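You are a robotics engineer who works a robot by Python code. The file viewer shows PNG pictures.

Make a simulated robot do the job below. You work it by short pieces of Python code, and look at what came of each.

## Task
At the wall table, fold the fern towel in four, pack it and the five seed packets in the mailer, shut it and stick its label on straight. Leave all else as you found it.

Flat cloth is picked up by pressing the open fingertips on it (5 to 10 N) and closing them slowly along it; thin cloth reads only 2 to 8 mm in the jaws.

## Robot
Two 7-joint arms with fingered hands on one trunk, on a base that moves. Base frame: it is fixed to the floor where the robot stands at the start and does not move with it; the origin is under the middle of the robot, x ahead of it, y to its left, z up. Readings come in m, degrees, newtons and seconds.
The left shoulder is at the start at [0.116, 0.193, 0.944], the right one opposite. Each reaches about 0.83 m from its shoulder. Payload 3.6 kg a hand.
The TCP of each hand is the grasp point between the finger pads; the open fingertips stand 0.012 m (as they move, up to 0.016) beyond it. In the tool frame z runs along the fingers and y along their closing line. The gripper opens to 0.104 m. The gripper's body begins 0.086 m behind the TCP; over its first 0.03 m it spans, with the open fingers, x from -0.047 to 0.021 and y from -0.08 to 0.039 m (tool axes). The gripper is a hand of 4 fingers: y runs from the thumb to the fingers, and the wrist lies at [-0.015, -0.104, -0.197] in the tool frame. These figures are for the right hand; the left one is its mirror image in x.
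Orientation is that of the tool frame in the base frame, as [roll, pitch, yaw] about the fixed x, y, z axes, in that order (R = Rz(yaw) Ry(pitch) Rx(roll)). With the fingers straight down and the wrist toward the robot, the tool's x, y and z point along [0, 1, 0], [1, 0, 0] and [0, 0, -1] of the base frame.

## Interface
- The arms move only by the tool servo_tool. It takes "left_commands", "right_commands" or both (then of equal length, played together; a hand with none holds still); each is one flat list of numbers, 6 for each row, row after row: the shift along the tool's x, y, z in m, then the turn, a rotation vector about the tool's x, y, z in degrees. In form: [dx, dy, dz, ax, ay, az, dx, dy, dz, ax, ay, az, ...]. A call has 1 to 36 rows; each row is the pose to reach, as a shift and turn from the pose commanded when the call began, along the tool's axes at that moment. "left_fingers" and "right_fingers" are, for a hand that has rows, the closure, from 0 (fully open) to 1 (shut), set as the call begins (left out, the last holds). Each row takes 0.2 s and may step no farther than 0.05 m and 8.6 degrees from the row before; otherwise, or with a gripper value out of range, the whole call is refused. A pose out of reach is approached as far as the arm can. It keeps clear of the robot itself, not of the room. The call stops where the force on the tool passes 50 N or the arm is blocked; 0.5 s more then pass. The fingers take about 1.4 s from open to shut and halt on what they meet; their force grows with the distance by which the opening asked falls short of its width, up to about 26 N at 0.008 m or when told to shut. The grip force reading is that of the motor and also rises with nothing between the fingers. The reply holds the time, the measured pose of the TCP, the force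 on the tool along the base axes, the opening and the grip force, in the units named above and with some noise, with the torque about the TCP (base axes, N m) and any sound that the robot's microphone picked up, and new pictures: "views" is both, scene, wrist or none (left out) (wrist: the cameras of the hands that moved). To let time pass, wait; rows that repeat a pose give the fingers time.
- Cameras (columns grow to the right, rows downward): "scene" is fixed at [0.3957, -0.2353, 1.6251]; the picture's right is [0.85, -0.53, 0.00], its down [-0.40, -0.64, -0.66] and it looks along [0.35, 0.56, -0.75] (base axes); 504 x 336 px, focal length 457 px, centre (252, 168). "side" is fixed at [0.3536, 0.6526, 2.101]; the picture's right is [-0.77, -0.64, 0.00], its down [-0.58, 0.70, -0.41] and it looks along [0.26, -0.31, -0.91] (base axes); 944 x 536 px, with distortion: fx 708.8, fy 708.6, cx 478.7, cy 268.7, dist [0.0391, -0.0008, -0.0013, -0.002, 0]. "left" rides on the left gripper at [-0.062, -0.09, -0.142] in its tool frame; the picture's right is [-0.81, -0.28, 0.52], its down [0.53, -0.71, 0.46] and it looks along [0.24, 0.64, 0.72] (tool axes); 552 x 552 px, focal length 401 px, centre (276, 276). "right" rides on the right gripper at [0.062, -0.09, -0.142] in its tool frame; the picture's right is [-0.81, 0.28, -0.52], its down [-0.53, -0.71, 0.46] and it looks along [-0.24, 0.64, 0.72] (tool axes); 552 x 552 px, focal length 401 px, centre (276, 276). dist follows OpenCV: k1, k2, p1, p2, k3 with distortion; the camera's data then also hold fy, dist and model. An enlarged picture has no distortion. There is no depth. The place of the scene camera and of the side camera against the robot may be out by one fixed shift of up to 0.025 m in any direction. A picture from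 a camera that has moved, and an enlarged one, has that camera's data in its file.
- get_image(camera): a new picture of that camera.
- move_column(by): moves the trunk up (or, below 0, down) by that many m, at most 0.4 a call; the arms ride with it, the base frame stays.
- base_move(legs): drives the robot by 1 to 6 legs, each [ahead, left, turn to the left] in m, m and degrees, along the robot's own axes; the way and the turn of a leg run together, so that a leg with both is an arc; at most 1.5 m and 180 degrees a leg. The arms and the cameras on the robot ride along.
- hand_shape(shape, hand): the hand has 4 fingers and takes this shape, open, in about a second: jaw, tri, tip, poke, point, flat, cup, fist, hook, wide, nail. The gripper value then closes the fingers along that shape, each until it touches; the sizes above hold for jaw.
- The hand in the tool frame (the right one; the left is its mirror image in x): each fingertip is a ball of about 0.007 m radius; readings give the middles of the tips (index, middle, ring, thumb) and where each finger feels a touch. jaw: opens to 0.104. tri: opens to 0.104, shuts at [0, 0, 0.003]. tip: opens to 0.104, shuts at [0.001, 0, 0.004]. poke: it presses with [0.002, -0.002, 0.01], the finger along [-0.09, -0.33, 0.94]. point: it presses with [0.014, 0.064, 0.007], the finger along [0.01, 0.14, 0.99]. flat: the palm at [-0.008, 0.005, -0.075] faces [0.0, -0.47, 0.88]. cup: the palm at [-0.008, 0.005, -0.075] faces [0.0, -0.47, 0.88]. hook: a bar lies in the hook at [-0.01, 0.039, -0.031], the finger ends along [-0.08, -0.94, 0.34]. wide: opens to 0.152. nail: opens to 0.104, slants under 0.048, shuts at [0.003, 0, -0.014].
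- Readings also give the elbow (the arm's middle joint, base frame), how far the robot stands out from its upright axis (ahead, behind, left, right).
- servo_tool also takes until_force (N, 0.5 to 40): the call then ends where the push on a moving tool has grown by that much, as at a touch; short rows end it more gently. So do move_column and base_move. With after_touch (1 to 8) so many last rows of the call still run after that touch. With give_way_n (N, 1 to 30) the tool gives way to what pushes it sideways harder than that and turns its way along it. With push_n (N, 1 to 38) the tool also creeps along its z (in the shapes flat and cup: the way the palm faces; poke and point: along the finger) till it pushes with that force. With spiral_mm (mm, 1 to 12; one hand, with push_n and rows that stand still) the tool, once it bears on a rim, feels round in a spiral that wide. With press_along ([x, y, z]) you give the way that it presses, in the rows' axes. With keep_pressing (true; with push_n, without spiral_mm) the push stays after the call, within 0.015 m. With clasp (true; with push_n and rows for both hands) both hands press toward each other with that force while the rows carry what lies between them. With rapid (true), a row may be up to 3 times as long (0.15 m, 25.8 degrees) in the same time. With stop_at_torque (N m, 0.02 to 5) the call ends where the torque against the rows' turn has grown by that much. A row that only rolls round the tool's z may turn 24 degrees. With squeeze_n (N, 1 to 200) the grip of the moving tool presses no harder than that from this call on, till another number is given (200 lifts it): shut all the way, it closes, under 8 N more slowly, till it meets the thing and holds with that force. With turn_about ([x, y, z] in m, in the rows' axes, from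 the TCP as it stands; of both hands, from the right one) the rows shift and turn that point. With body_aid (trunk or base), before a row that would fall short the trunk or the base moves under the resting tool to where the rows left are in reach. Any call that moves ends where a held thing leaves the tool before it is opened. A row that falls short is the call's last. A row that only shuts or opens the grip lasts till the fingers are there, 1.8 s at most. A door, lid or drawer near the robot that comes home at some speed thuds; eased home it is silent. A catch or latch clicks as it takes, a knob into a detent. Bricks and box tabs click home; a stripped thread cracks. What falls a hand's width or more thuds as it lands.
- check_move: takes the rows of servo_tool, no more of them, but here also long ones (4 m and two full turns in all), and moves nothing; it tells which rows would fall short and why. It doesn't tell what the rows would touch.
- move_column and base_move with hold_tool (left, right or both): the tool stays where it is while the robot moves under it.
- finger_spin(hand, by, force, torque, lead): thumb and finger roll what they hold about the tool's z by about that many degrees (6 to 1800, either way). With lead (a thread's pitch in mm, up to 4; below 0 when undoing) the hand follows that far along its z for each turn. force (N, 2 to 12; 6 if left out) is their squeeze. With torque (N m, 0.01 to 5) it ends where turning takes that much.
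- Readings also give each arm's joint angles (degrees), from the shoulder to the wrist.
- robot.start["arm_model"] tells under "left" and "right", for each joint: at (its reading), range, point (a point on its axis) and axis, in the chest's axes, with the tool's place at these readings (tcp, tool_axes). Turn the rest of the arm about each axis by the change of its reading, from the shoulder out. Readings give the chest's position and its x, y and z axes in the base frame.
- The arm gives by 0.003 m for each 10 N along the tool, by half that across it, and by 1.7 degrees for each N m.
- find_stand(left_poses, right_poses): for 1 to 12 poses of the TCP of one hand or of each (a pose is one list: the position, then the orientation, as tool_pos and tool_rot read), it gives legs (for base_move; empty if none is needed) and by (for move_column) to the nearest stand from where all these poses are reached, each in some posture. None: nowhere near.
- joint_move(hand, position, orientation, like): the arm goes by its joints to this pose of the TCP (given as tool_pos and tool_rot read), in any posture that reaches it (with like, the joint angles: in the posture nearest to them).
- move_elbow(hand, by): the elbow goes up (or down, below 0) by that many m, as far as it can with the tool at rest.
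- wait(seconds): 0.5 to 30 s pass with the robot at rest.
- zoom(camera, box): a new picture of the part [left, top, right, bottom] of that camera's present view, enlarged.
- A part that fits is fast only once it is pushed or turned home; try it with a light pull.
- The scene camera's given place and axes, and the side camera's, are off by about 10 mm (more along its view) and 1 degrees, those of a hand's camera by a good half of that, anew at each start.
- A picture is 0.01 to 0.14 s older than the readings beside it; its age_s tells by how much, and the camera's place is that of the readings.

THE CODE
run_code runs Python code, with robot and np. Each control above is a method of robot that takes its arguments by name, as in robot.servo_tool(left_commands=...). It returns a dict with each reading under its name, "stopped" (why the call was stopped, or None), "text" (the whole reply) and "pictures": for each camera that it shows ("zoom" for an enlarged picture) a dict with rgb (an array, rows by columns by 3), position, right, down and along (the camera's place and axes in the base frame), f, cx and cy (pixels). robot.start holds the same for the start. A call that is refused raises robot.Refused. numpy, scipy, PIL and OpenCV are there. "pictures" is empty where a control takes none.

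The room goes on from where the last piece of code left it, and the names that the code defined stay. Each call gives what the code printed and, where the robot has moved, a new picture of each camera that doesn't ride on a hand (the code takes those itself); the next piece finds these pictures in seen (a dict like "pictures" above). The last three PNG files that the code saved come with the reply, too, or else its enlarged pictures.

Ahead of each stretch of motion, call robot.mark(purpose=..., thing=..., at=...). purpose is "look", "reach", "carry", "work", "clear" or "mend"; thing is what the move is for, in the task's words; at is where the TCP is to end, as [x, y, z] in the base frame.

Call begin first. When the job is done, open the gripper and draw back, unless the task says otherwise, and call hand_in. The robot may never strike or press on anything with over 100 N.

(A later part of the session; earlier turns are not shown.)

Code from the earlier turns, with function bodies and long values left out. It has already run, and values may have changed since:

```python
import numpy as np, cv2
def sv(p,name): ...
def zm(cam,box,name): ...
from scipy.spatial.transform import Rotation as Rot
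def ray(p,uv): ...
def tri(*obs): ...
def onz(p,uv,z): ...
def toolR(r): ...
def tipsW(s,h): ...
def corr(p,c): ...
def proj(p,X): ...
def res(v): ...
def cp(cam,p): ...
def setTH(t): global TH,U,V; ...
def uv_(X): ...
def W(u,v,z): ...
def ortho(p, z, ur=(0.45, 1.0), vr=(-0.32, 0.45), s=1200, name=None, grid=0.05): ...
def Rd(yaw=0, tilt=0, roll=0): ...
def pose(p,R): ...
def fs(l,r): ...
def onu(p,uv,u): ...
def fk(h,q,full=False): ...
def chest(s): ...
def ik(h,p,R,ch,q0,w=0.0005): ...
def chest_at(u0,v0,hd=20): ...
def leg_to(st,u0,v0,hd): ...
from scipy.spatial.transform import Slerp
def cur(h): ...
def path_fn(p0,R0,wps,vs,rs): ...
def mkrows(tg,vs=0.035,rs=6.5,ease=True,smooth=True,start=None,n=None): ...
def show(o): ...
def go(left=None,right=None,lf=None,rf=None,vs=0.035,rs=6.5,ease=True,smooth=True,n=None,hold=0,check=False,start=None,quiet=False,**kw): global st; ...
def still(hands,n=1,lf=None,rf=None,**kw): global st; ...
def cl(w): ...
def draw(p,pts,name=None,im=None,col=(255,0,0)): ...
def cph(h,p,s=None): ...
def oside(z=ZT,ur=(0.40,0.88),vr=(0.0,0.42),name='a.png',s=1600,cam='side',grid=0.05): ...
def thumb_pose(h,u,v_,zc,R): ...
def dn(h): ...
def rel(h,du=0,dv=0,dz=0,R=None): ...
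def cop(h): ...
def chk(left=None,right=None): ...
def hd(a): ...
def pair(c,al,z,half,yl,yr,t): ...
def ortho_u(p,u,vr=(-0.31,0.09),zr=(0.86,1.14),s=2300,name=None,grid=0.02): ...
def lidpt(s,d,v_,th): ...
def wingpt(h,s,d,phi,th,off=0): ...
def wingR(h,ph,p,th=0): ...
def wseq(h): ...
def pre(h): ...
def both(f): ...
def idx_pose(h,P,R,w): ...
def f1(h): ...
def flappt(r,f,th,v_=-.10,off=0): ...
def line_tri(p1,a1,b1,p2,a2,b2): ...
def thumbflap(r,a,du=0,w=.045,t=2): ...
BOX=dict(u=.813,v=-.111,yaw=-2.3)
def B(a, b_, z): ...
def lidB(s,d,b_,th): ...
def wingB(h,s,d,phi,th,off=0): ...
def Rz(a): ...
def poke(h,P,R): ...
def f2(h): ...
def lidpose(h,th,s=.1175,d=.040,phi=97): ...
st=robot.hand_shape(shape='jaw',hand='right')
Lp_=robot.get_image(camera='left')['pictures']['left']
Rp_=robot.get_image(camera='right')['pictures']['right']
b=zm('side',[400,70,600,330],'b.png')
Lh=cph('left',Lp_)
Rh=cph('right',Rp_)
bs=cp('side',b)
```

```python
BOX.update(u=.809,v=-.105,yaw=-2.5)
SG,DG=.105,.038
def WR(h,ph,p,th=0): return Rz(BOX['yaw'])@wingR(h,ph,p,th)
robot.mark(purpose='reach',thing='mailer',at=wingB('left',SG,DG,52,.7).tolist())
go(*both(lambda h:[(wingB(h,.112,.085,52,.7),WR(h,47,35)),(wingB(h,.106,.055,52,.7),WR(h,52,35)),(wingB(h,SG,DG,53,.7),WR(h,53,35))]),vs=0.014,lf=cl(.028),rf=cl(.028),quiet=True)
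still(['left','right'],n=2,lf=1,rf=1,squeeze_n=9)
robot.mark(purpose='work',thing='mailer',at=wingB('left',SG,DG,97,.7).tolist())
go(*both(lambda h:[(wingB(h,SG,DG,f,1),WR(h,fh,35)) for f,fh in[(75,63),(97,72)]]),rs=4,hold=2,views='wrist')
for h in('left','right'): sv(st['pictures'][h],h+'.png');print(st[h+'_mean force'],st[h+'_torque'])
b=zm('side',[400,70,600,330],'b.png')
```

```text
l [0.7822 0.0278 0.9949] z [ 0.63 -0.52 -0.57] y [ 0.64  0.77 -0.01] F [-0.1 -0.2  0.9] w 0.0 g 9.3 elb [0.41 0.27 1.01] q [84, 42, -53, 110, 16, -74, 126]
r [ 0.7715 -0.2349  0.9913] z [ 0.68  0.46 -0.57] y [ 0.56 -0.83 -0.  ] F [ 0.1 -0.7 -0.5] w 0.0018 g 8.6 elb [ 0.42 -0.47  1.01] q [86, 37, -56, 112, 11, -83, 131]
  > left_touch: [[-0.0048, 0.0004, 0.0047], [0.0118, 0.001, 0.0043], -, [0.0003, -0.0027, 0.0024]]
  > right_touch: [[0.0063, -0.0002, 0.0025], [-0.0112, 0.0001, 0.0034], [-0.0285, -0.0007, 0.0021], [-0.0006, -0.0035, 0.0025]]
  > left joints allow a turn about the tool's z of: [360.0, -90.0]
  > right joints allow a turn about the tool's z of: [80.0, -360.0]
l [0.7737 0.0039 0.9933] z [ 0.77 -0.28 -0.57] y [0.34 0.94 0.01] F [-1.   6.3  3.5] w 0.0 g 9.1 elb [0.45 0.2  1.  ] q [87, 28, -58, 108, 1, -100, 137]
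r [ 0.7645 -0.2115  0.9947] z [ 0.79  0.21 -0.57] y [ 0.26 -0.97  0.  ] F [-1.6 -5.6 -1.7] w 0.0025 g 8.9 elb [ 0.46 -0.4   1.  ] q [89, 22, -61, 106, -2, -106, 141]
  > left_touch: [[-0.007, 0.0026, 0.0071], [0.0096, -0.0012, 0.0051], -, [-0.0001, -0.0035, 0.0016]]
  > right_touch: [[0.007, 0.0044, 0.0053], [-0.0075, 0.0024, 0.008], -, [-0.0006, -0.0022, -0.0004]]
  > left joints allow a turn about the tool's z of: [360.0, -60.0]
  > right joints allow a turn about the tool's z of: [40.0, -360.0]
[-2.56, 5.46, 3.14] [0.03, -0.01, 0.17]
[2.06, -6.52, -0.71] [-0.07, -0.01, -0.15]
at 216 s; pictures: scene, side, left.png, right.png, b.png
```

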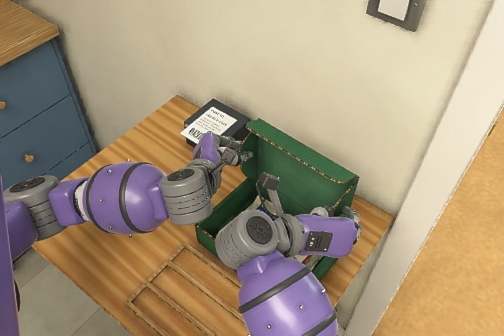

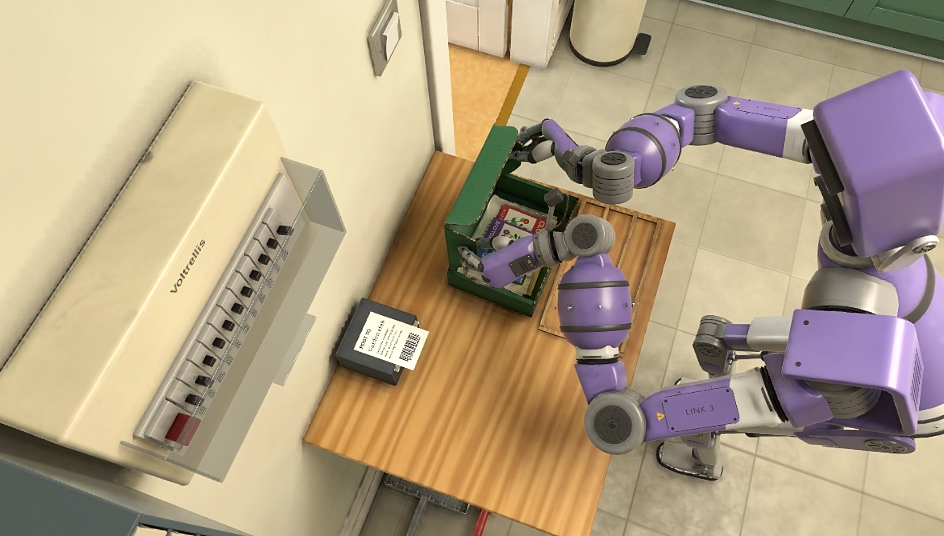

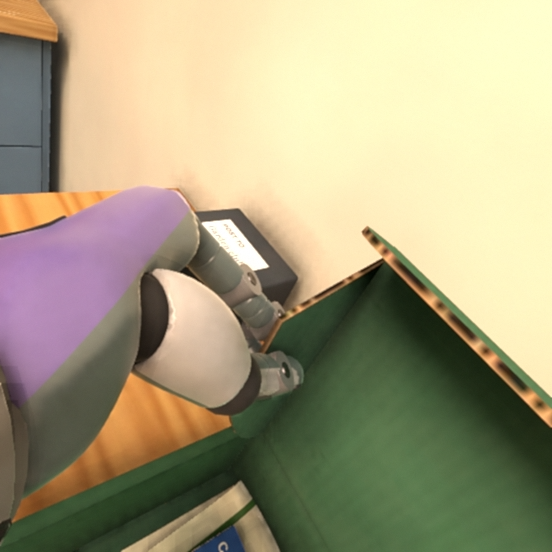

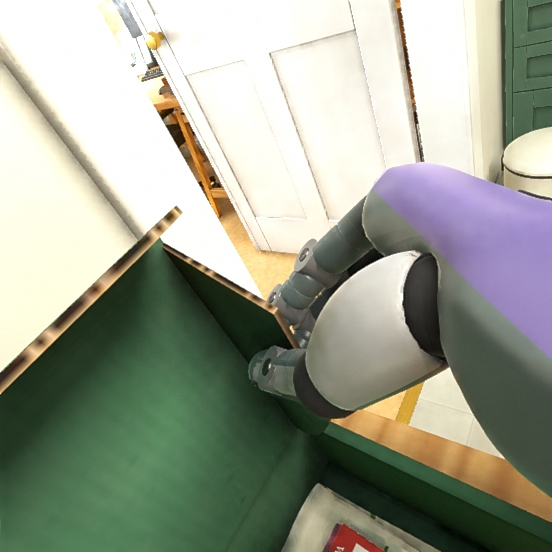

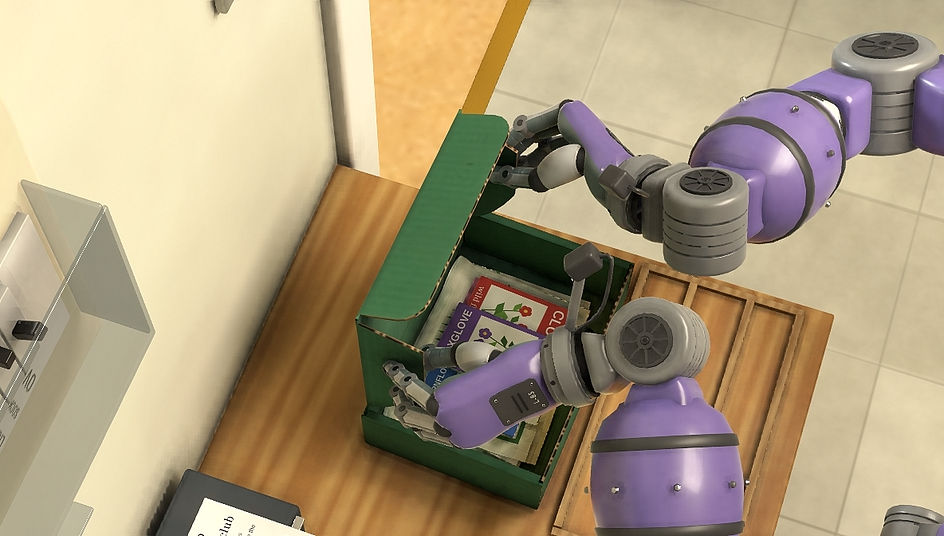

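```python
def lp(h,th,phi=97): return (wingB(h,SG-.0005,DG,phi,th),WR(h,72-th*.08,35,th*.6))
o=go(*both(lambda h:[lp(h,th) for th in(9,18,27,36,46)]),vs=0.012,check=True)
robot.mark(purpose='work',thing='mailer',at=lp('left',46)[0].tolist())
go(*both(lambda h:[lp(h,th) for th in(9,18,27)]),vs=0.012,hold=2,views='wrist')
for h in('left','right'): print(st[h+'_mean force'],st[h+'_torque'])
a1=zm('left',[130,300,382,552],'left.png');a2=zm('right',[200,300,452,552],'right.png')
b=zm('side',[400,70,600,330],'b.png')
```

```text
9 rows: every row is in reach
left fingertips at the last pose, as now bent (base frame): [[0.676, 0.251, 0.938], [0.672, 0.251, 0.921], [0.665, 0.255, 0.905], [0.672, 0.238, 0.931]]
right fingertips at the last pose, as now bent (base frame): [[0.739, 0.048, 0.94], [0.737, 0.047, 0.923], [0.731, 0.044, 0.907], [0.728, 0.058, 0.933]]
l [0.732  0.0051 0.966 ] z [ 0.89 -0.32 -0.33] y [0.37 0.93 0.1 ] F [-1.   8.3  5.2] w 0.0 g 9.1 elb [0.4  0.24 0.96] q [76, 35, -66, 118, -21, -92, 152]
r [ 0.7227 -0.2078  0.9672] z [ 0.91  0.24 -0.33] y [ 0.29 -0.95  0.09] F [-2.1 -9.3  5. ] w 0.0016 g 9.1 elb [ 0.41 -0.42  0.95] q [76, 27, -66, 115, -26, -100, 150]
  > left_touch: [[-0.0075, 0.0055, 0.0067], [0.0102, -0.0012, 0.0056], -, [0.0011, -0.0039, 0.0001]]
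  > right_touch: [[0.0082, 0.0074, 0.0065], [-0.0078, 0.0023, 0.0093], -, [0.0003, -0.0105, -0.0195]]
  > left joints allow a turn about the tool's z of: [200.0, -100.0]
  > right joints allow a turn about the tool's z of: [110.0, -210.0]
[-3.56, 7.46, 6.03] [0.01, -0.13, 0.17]
[0.65, -9.05, 4.77] [0.05, -0.17, -0.29]
at 218 s; pictures: scene, side, left.png, right.png, b.png
```

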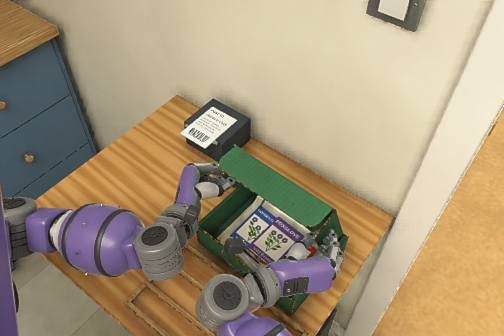

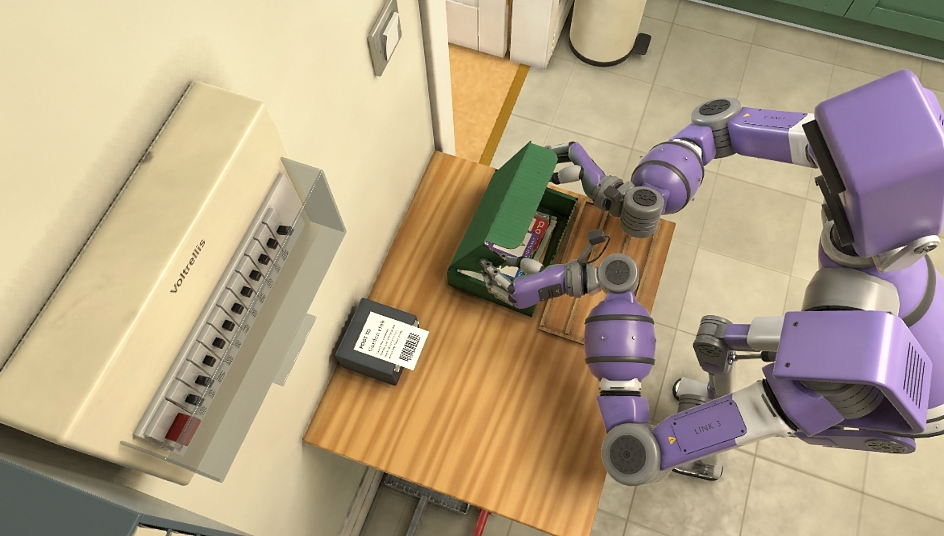

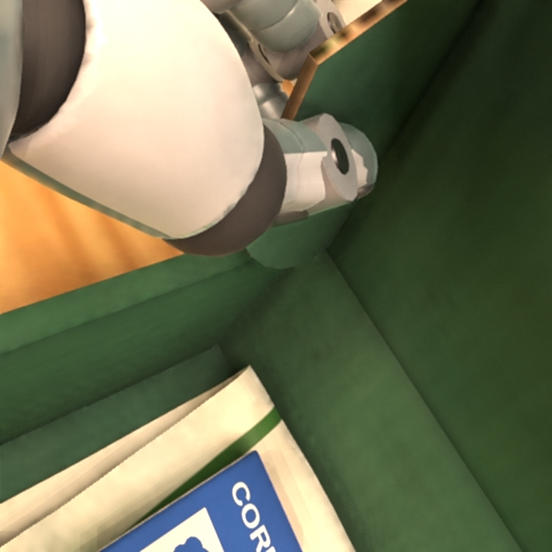

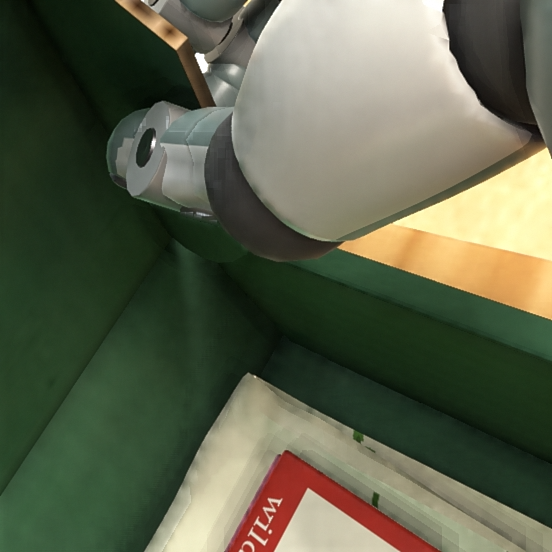

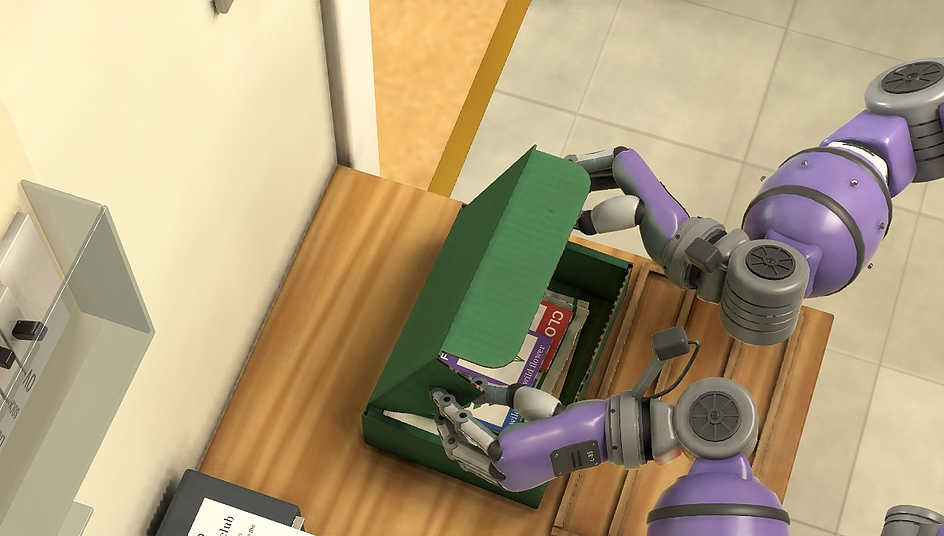

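```python
go(*both(lambda h:[lp(h,th,96) for th in(37,48)]),vs=0.012,hold=2,views='wrist')
for h in('left','right'): print(st[h+'_mean force'],st[h+'_torque'],[uv_(t) for t in tipsW(st,h)]);sv(st['pictures'][h],h+'.png')
b=zm('side',[420,120,620,340],'b.png')
```

```text
l [0.7105 0.0043 0.9274] z [ 0.93 -0.35 -0.14] y [0.37 0.91 0.18] F [-1.7  8.1  3.9] w 0.0 g 9.0 elb [0.35 0.24 0.92] q [62, 35, -65, 114, -45, -82, 162]
r [ 0.7025 -0.2049  0.929 ] z [ 0.96  0.26 -0.14] y [ 0.28 -0.94  0.18] F [ 0.4 -9.2  1.4] w 0.0031 g 8.8 elb [ 0.36 -0.43  0.91] q [64, 28, -68, 111, -48, -91, 160]
  > left_touch: [[-0.0091, 0.0067, 0.0068], [0.0094, -0.0013, 0.0059], -, [0.0023, -0.0038, -0.0015]]
  > right_touch: [[0.0089, 0.0082, 0.006], [-0.0072, 0.0036, 0.0105], -, [-0.001, -0.0114, -0.02]]
  > left joints allow a turn about the tool's z of: [340.0, -140.0]
  > right joints allow a turn about the tool's z of: [120.0, -180.0]
[-3.77, 7.78, 4.02] [-0.05, -0.22, 0.26] [array([0.7196, 0.0083, 0.9359]), array([0.7156, 0.0099, 0.9166]), array([0.7083, 0.0111, 0.9002]), array([ 0.7096, -0.0037,  0.9249])]
[2.91, -8.74, 2.52] [0.09, -0.11, -0.32] [array([ 0.7108, -0.2125,  0.9366]), array([ 0.7076, -0.2115,  0.9193]), array([ 0.7   , -0.2122,  0.9035]), array([ 0.7022, -0.1973,  0.9273])]
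at 220 s; pictures: scene, side, left.png, right.png, b.png
```

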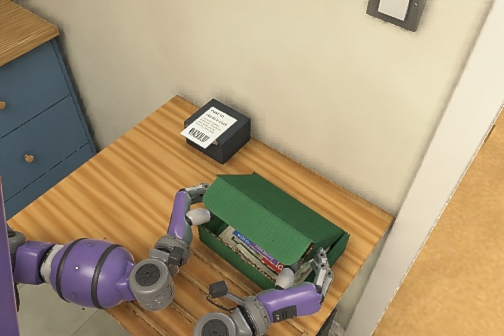

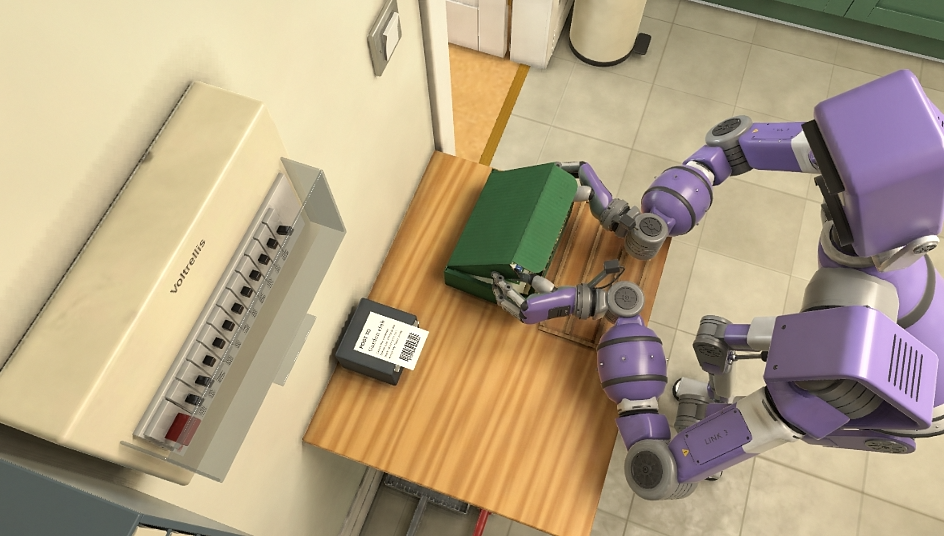

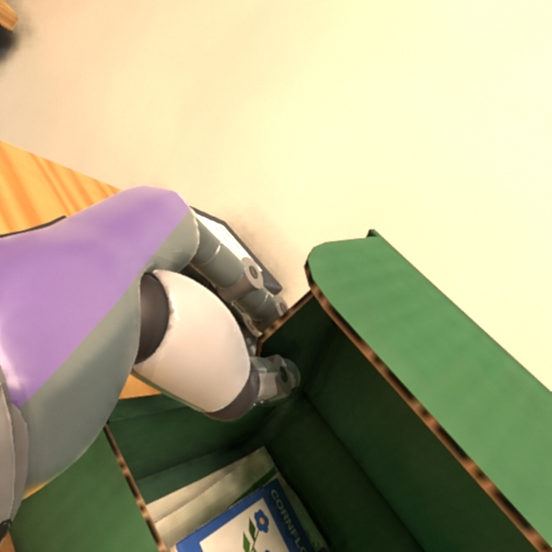

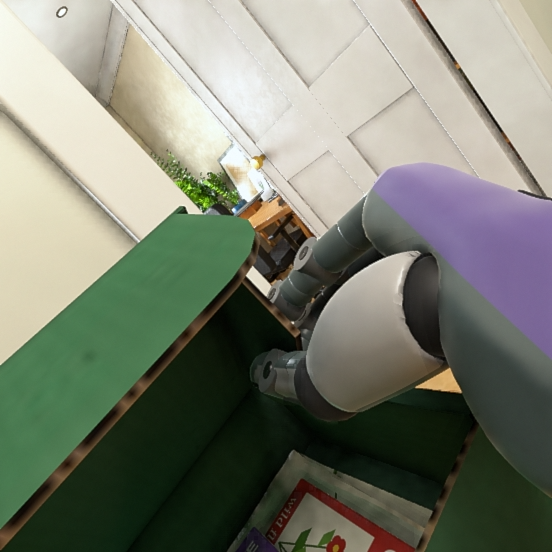

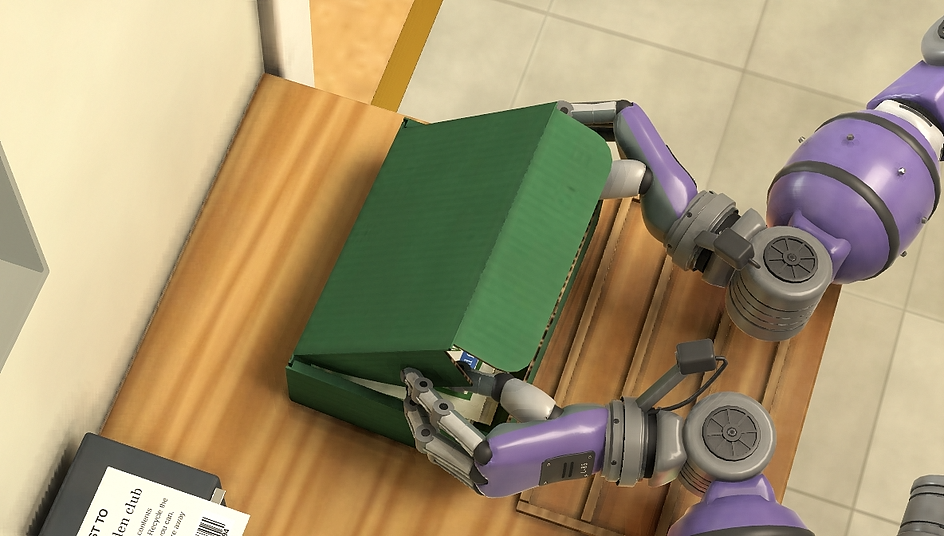

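```python
robot.mark(purpose='clear',thing='mailer',at=W(.65,.005,.935).tolist())
def outp(h):
    sg=1 if h=='left' else -1
    return [rel(h,0,sg*.001,.002),rel(h,-.02,sg*.002,.004),rel(h,-.05,sg*.004,.006)]
go(*both(lambda h:outp(h)[:1]),n=1,ease=False,lf=cl(.024),rf=cl(.024))
go(*both(lambda h:outp(h)[1:]),vs=0.015,views='wrist')
for h in('left','right'): sv(st['pictures'][h],h+'.png')
b=zm('side',[420,120,620,340],'b.png')
```

```text
l [0.7114 0.0036 0.929 ] z [ 0.92 -0.36 -0.14] y [0.38 0.91 0.18] F [-0.4  2.3  1.2] w 0.0039 g 0.1 elb [0.35 0.24 0.92] q [61, 35, -63, 114, -46, -81, 161]
r [ 0.7018 -0.2037  0.9291] z [ 0.95  0.28 -0.14] y [ 0.3  -0.94  0.18] F [-1.5 -2.2  1.3] w 0.005 g 0.0 elb [ 0.36 -0.42  0.91] q [64, 28, -68, 111, -48, -90, 160]
  > left_touch: [[-0.0097, 0.0078, 0.0082], [0.0089, 0.0001, 0.006], -, -]
  > right_touch: [[0.0089, 0.011, 0.0094], [-0.0089, 0.0027, 0.007], -, -]
  > left joints allow a turn about the tool's z of: [340.0, -140.0]
  > right joints allow a turn about the tool's z of: [120.0, -180.0]
l [0.6617 0.0062 0.9346] z [ 0.92 -0.36 -0.15] y [0.38 0.91 0.18] F [ 0.3  0.4 -0.3] w 0.0248 g 0.1 elb [0.33 0.25 0.91] q [56, 38, -64, 124, -49, -86, 158]
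r [ 0.6537 -0.207   0.9344] z [ 0.95  0.28 -0.14] y [ 0.3  -0.94  0.18] F [0.1 0.6 0. ] w 0.023 g 0.0 elb [ 0.33 -0.43  0.89] q [56, 29, -66, 121, -53, -93, 155]
  > left joints allow a turn about the tool's z of: [340.0, -130.0]
  > right joints allow a turn about the tool's z of: [120.0, -170.0]
at 222 s; pictures: scene, side, left.png, right.png, b.png
```

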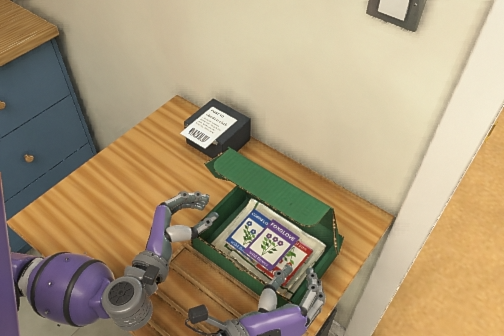

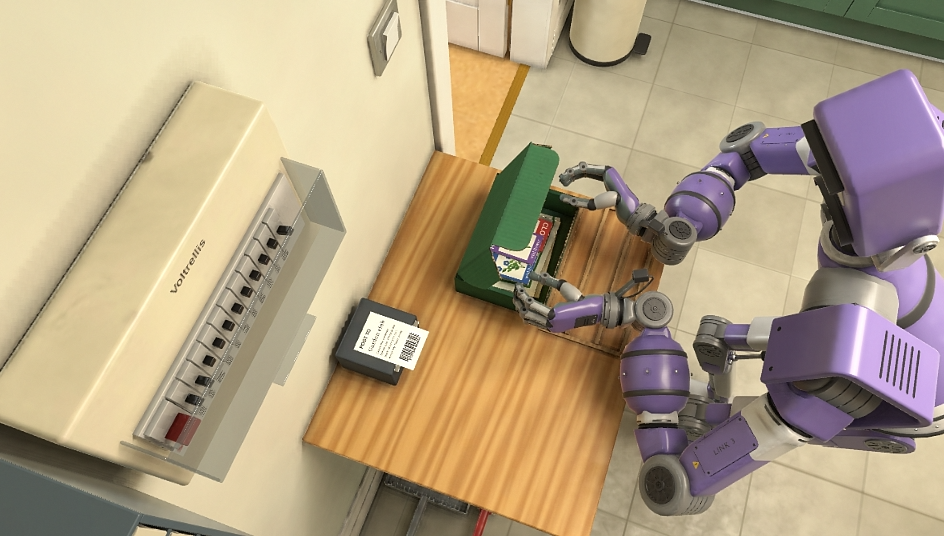

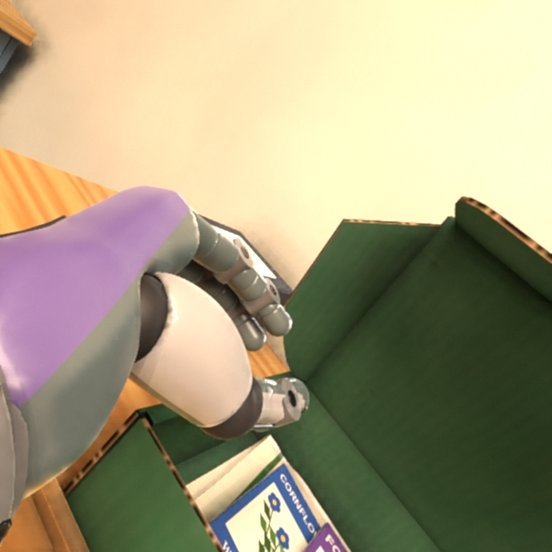

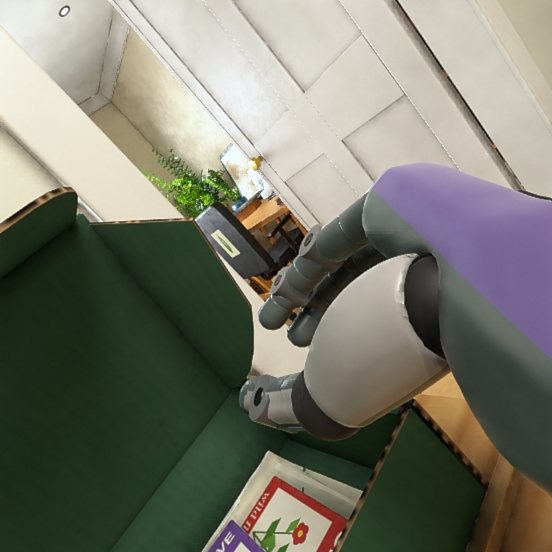

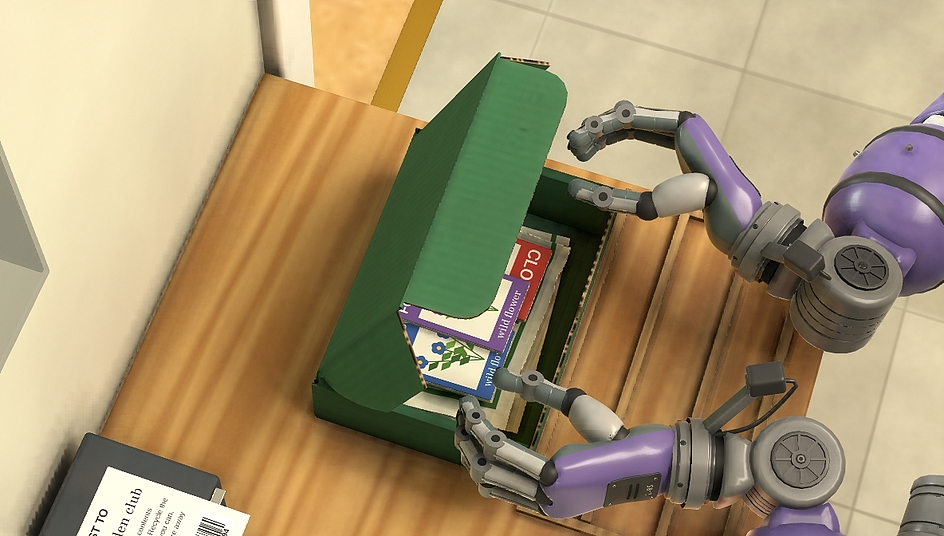

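```python
Lh=cph('left',st['pictures']['left']);Rh=cph('right',st['pictures']['right']);bs=cp('side',b)
for nm,o_ in dict(tipL=[(Lh,(343,220)),(bs,(425,387))],crL=[(Lh,(451,218)),(bs,(401,309))],crR=[(Rh,(80,215)),(bs,(499,54))],tipR=[(Rh,(194,220)),(bs,(549,65))]).items():
    X,r=tri(*o_);print(nm,uv_(X),r)
print('BLb',uv_(onz(bs,(314,416),.821)),'BLt',uv_(onz(bs,(313,383),.888)),'FLt',uv_(onz(Lh,(141,412),.888)),'FRt',uv_(onz(Rh,(413,401),.888)))
zz=oside(z=.828,ur=(0.40,0.88),vr=(-0.32,0.12),s=1700)
c_=zm('scene',[110,140,380,336],'c.png')
```

```text
tipL [0.6998 0.0433 1.003 ] [0.0007, 0.0007]
crL [0.7294 0.0095 1.0431] [0.0007, 0.0007]
crR [ 0.7302 -0.2092  1.0437] [0.0015, 0.0015]
tipR [ 0.6981 -0.241   1.0009] [0.0015, 0.0015]
BLb [0.7972 0.0205 0.821 ] BLt [0.7954 0.0204 0.888 ] FLt [0.6247 0.022  0.888 ] FRt [ 0.6234 -0.2227  0.888 ]
at 222 s; pictures: a.png, c.png
```

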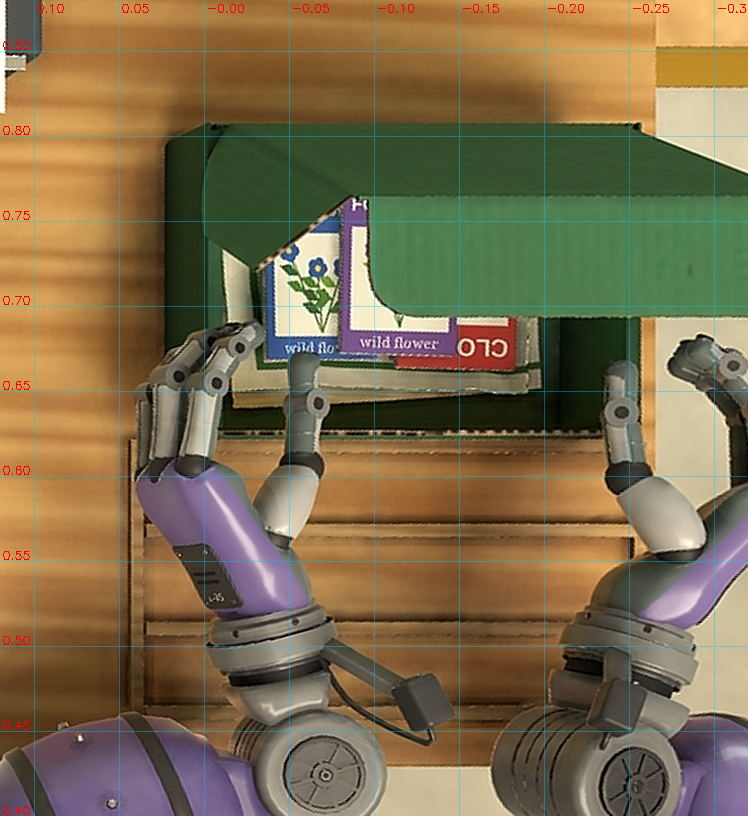

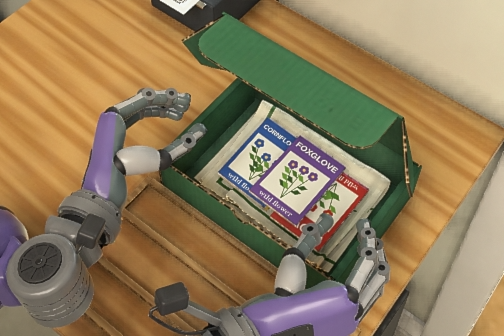

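```python
BOX.update(u=.7945,v=-.100,yaw=0)
WG=.044
def g4(h,th,d,off,s=.112,p=35,w=WG):
    sg=1 if h=='left' else -1;t=np.radians(th);pp=np.radians(p)
    dh=-U*np.cos(t)-np.array([0,0,1])*np.sin(t);sh=-U*np.sin(t)+np.array([0,0,1])*np.cos(t)
    y=-.8716*dh-.49*sg*V;z=(.49*dh-.8716*sg*V)*np.cos(pp)-sh*np.sin(pp)
    R=Rz(BOX['yaw'])@Rot.from_matrix(np.c_[np.cross(y,z),y,z]).as_matrix()
    return (lidB(s,d,sg*(.109+off),th)-R@np.array([0,-(w/2+.0075),.003]),R)
def f4(h):
    sg=1 if h=='left' else -1;P,R=g4(h,22.5,.031,.078);S_=Slerp([0,1],Rot.from_matrix([cur(h)[1],R]))
    return [(W(.645,-.10+sg*.175,.96),S_(.3).as_matrix()),(W(.70,-.10+sg*.215,.992),S_(.7).as_matrix()),(P,R)]
o=go(*both(f4),rs=7.5,check=True)
chk(*both(lambda h:f4(h)+[g4(h,22.5,.031,.0065),g4(h,38,.039,.0065),g4(h,54,.039,.0065)]))
if 'every row' in o['text']:
    robot.mark(purpose='mend',thing='mailer',at=g4('left',22.5,.031,.0065)[0].tolist())
    go(*both(f4),rs=7.5,lf=cl(WG),rf=cl(WG),views='wrist')
    for h in('left','right'): sv(st['pictures'][h],h+'.png');print([uv_(t) for t in tipsW(st,h)])
    b=zm('side',[420,120,620,340],'b.png')
```

```text
15 rows: every row is in reach
left fingertips at the last pose, as now bent (base frame): [[0.692, 0.316, 0.999], [0.699, 0.327, 0.988], [0.705, 0.341, 0.98], [0.659, 0.327, 0.982]]
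right fingertips at the last pose, as now bent (base frame): [[0.8, 0.016, 0.999], [0.813, 0.012, 0.988], [0.826, 0.005, 0.98], [0.783, -0.015, 0.983]]
every row is in reach
l [0.7486 0.0738 0.9927] z [-0.16 -0.72 -0.68] y [ 0.81 -0.49  0.33] F [ 0.6 -0.3  0.1] w 0.0419 g 0.1 elb [0.42 0.29 1.05] q [92, 46, -49, 62, -54, 65, 154]
r [ 0.7467 -0.2726  0.9913] z [-0.15  0.72 -0.68] y [0.8  0.49 0.33] F [ 0.3 -0.   0.7] w 0.0414 g 0.0 elb [ 0.42 -0.52  1.07] q [99, 47, -63, 65, -45, 58, 152]
  > left joints allow a turn about the tool's z of: [30.0, -10.0]
  > right joints allow a turn about the tool's z of: [10.0, -30.0]
[array([0.768 , 0.0534, 1.0039]), array([0.7773, 0.0622, 0.9929]), array([0.7884, 0.0732, 0.9839]), array([0.724 , 0.0865, 0.9804])]
[array([ 0.7662, -0.2518,  1.0017]), array([ 0.7751, -0.2606,  0.991 ]), array([ 0.7852, -0.2715,  0.9832]), array([ 0.7218, -0.2851,  0.9786])]
at 226 s; pictures: scene, side, left.png, right.png, b.png
```

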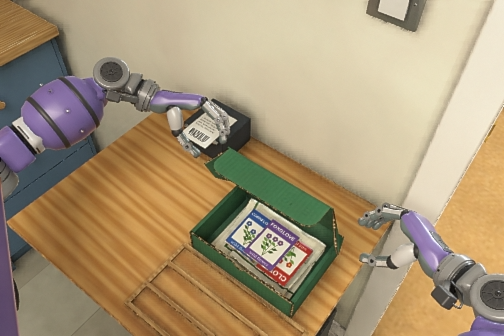

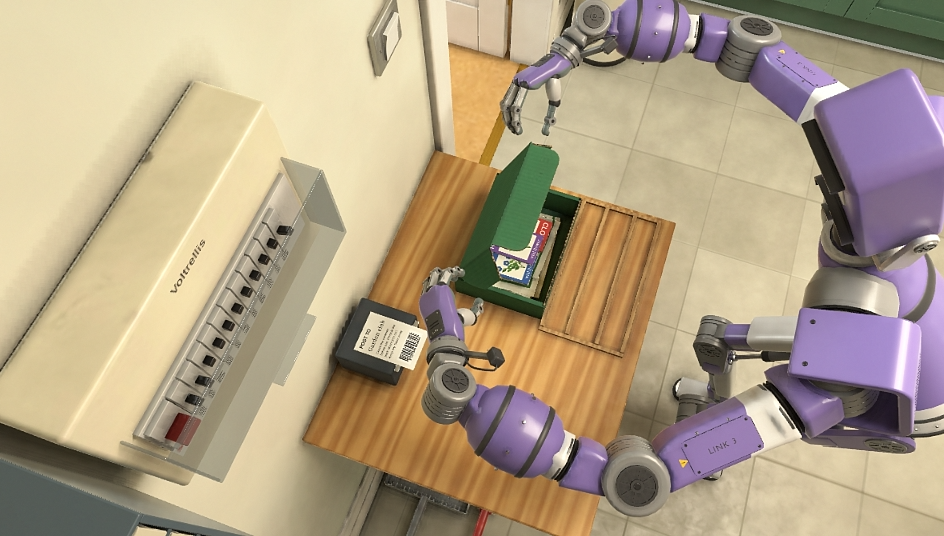

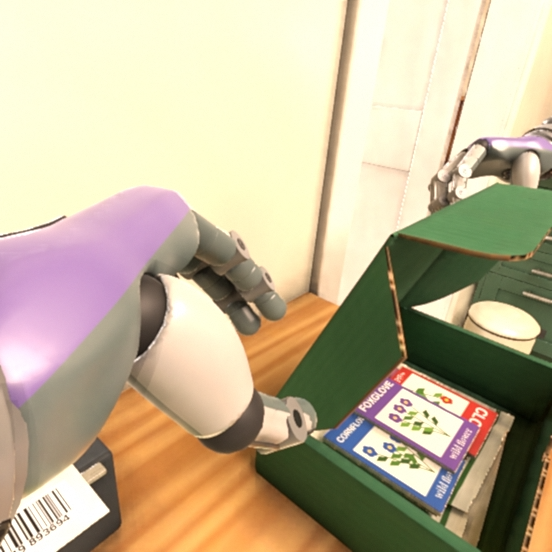

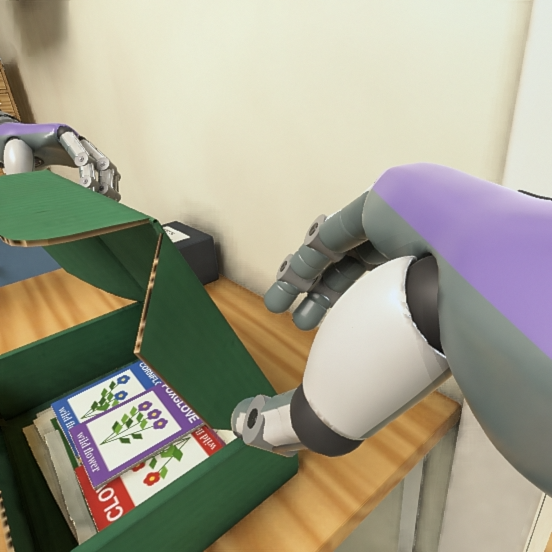

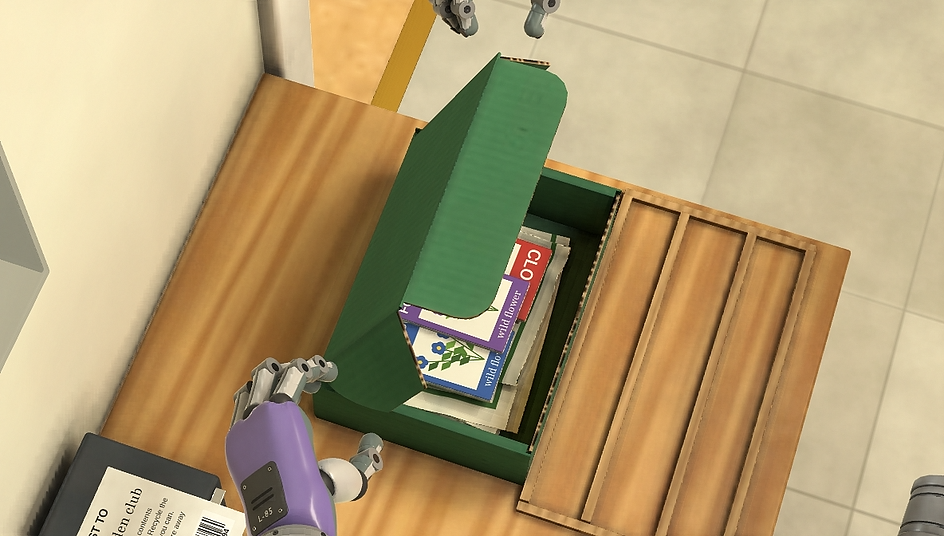

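```python
robot.mark(purpose='work',thing='mailer',at=g4('left',22.5,.031,.0055)[0].tolist())
go(*both(lambda h:[g4(h,22.5,.029,.045),g4(h,22.5,.031,.025),g4(h,22.5,.032,.0055)]),vs=0.012,hold=2,views='wrist')
for h in('left','right'): sv(st['pictures'][h],h+'.png');print([uv_(t) for t in tipsW(st,h)],st[h+'_mean force'])
b=zm('side',[420,120,620,340],'b.png')
```

```text
l [0.7454 0.0026 0.9889] z [-0.15 -0.71 -0.69] y [ 0.8  -0.49  0.34] F [-1.1  2.2  1.1] w 0.0416 g 0.0 elb [0.42 0.28 1.04] q [92, 44, -52, 72, -58, 55, 162]
r [ 0.745 -0.205  0.991] z [-0.15  0.72 -0.68] y [0.8  0.49 0.33] F [ 0.1 -1.3 -0.1] w 0.0445 g 0.1 elb [ 0.43 -0.5   1.07] q [100, 43, -66, 72, -49, 48, 160]
  > left_touch: [-, -, -, [-0.0029, -0.027, 0.0086]]
  > right_touch: [-, -, -, [0.0026, -0.0282, 0.0082]]
  > left joints allow a turn about the tool's z of: [40.0, -10.0]
  > right joints allow a turn about the tool's z of: [10.0, -40.0]
[array([ 0.7648, -0.0178,  1.0001]), array([ 0.7741, -0.0089,  0.9893]), array([0.7852, 0.0022, 0.9804]), array([0.7208, 0.013 , 0.9758])] [-1.27, 1.59, 0.25]
[array([ 0.7646, -0.1842,  1.0014]), array([ 0.7735, -0.1929,  0.9907]), array([ 0.7835, -0.2039,  0.9829]), array([ 0.7201, -0.2175,  0.9783])] [0.6, -1.74, 0.42]
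at 228 s; pictures: scene, side, left.png, right.png, b.png
```

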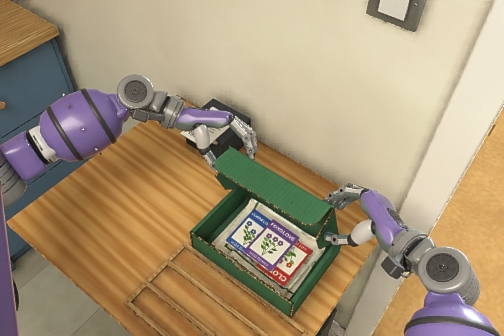

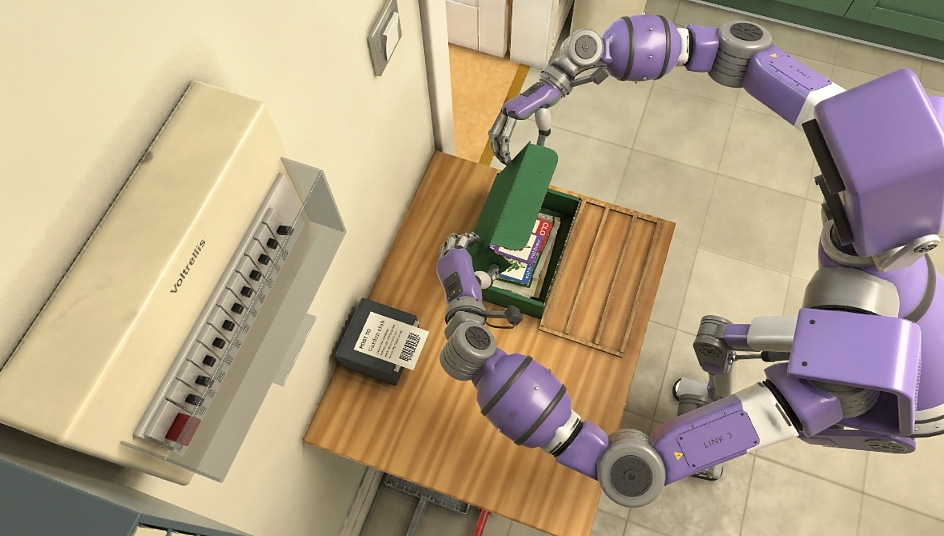

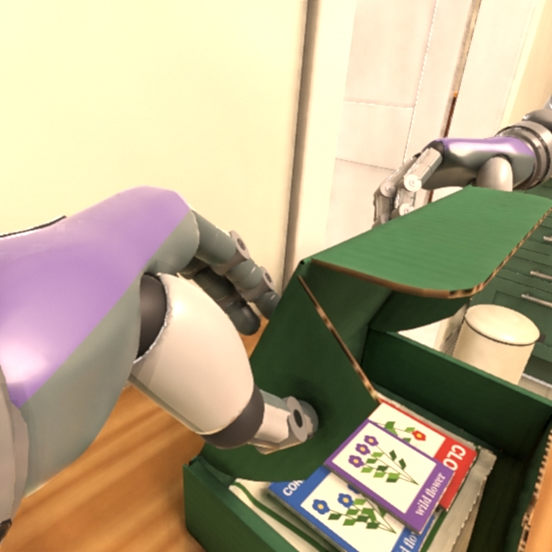

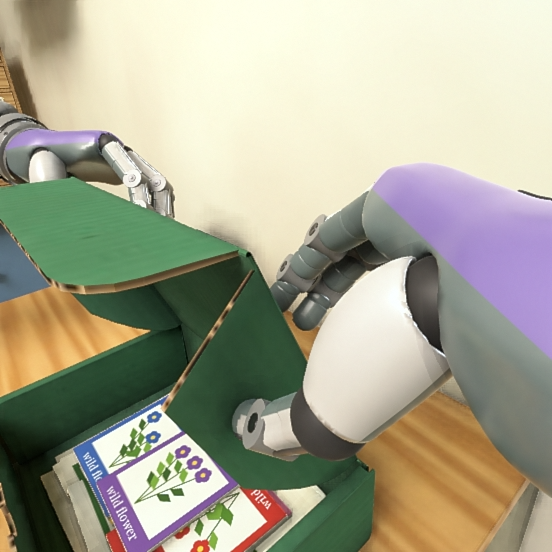

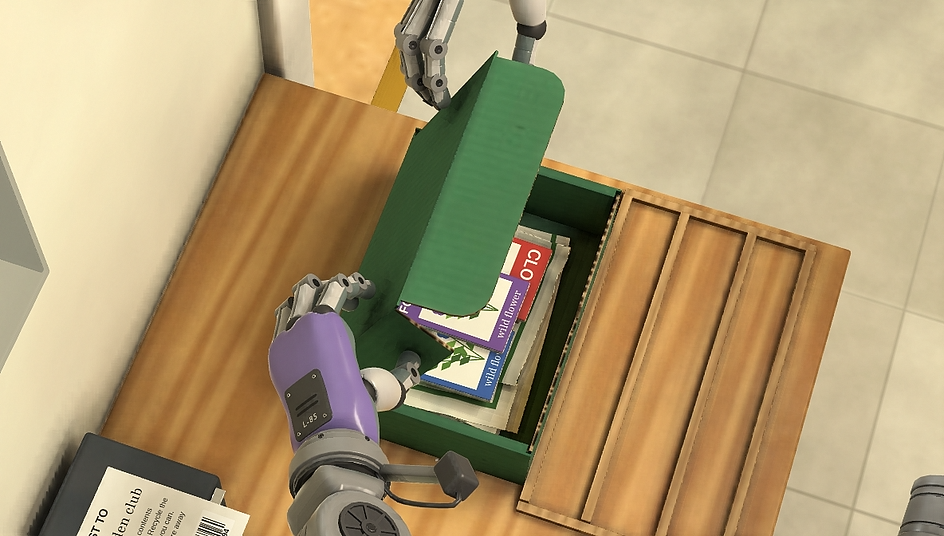

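```python
f5=lambda h:[g4(h,th,d,.0055) for th,d in[(26,.039),(35,.039),(45,.039),(54,.039)]]
o=go(*both(f5),vs=0.012,check=True)
if 'every row' in o['text']:
    robot.mark(purpose='work',thing='mailer',at=f5('left')[-1][0].tolist())
    go(*both(f5),vs=0.012,hold=2,views='wrist')
    for h in('left','right'): sv(st['pictures'][h],h+'.png');print([uv_(t) for t in tipsW(st,h)],st[h+'_mean force'])
    b=zm('side',[420,120,620,340],'b.png')
```

```text
7 rows: every row is in reach
left fingertips at the last pose, as now bent (base frame): [[0.67, 0.225, 0.965], [0.68, 0.238, 0.96], [0.689, 0.253, 0.959], [0.635, 0.246, 0.922]]
right fingertips at the last pose, as now bent (base frame): [[0.727, 0.072, 0.964], [0.743, 0.069, 0.96], [0.758, 0.063, 0.959], [0.714, 0.033, 0.922]]
l [0.6957 0.0043 0.9439] z [ 0.23 -0.71 -0.67] y [ 0.52 -0.49  0.7 ] F [0.8 1.6 1. ] w 0.0437 g 0.0 elb [0.34 0.3  0.98] q [64, 50, -36, 94, -53, 36, 126]
r [ 0.6954 -0.2022  0.9457] z [ 0.24  0.7  -0.67] y [0.51 0.49 0.7 ] F [ 0.3 -2.   0.5] w 0.0444 g 0.0 elb [ 0.35 -0.53  1.  ] q [73, 51, -50, 95, -46, 29, 122]
  > left_touch: [-, -, -, [-0.0039, -0.0271, 0.0081]]
  > right_touch: [-, -, -, [0.004, -0.0274, 0.0064]]
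  > left joints allow a turn about the tool's z of: [360.0, -20.0]
  > right joints allow a turn about the tool's z of: [20.0, -360.0]
[array([ 0.7068, -0.0161,  0.9634]), array([ 0.7203, -0.0071,  0.959 ]), array([0.7343, 0.0041, 0.9571]), array([0.6794, 0.0172, 0.9196])] [0.03, 1.7, 0.99]
[array([ 0.7067, -0.1813,  0.9646]), array([ 0.7198, -0.1903,  0.9603]), array([ 0.7324, -0.2014,  0.9591]), array([ 0.6794, -0.2154,  0.9217])] [0.55, -1.39, 0.86]
at 230 s; pictures: scene, side, left.png, right.png, b.png
```

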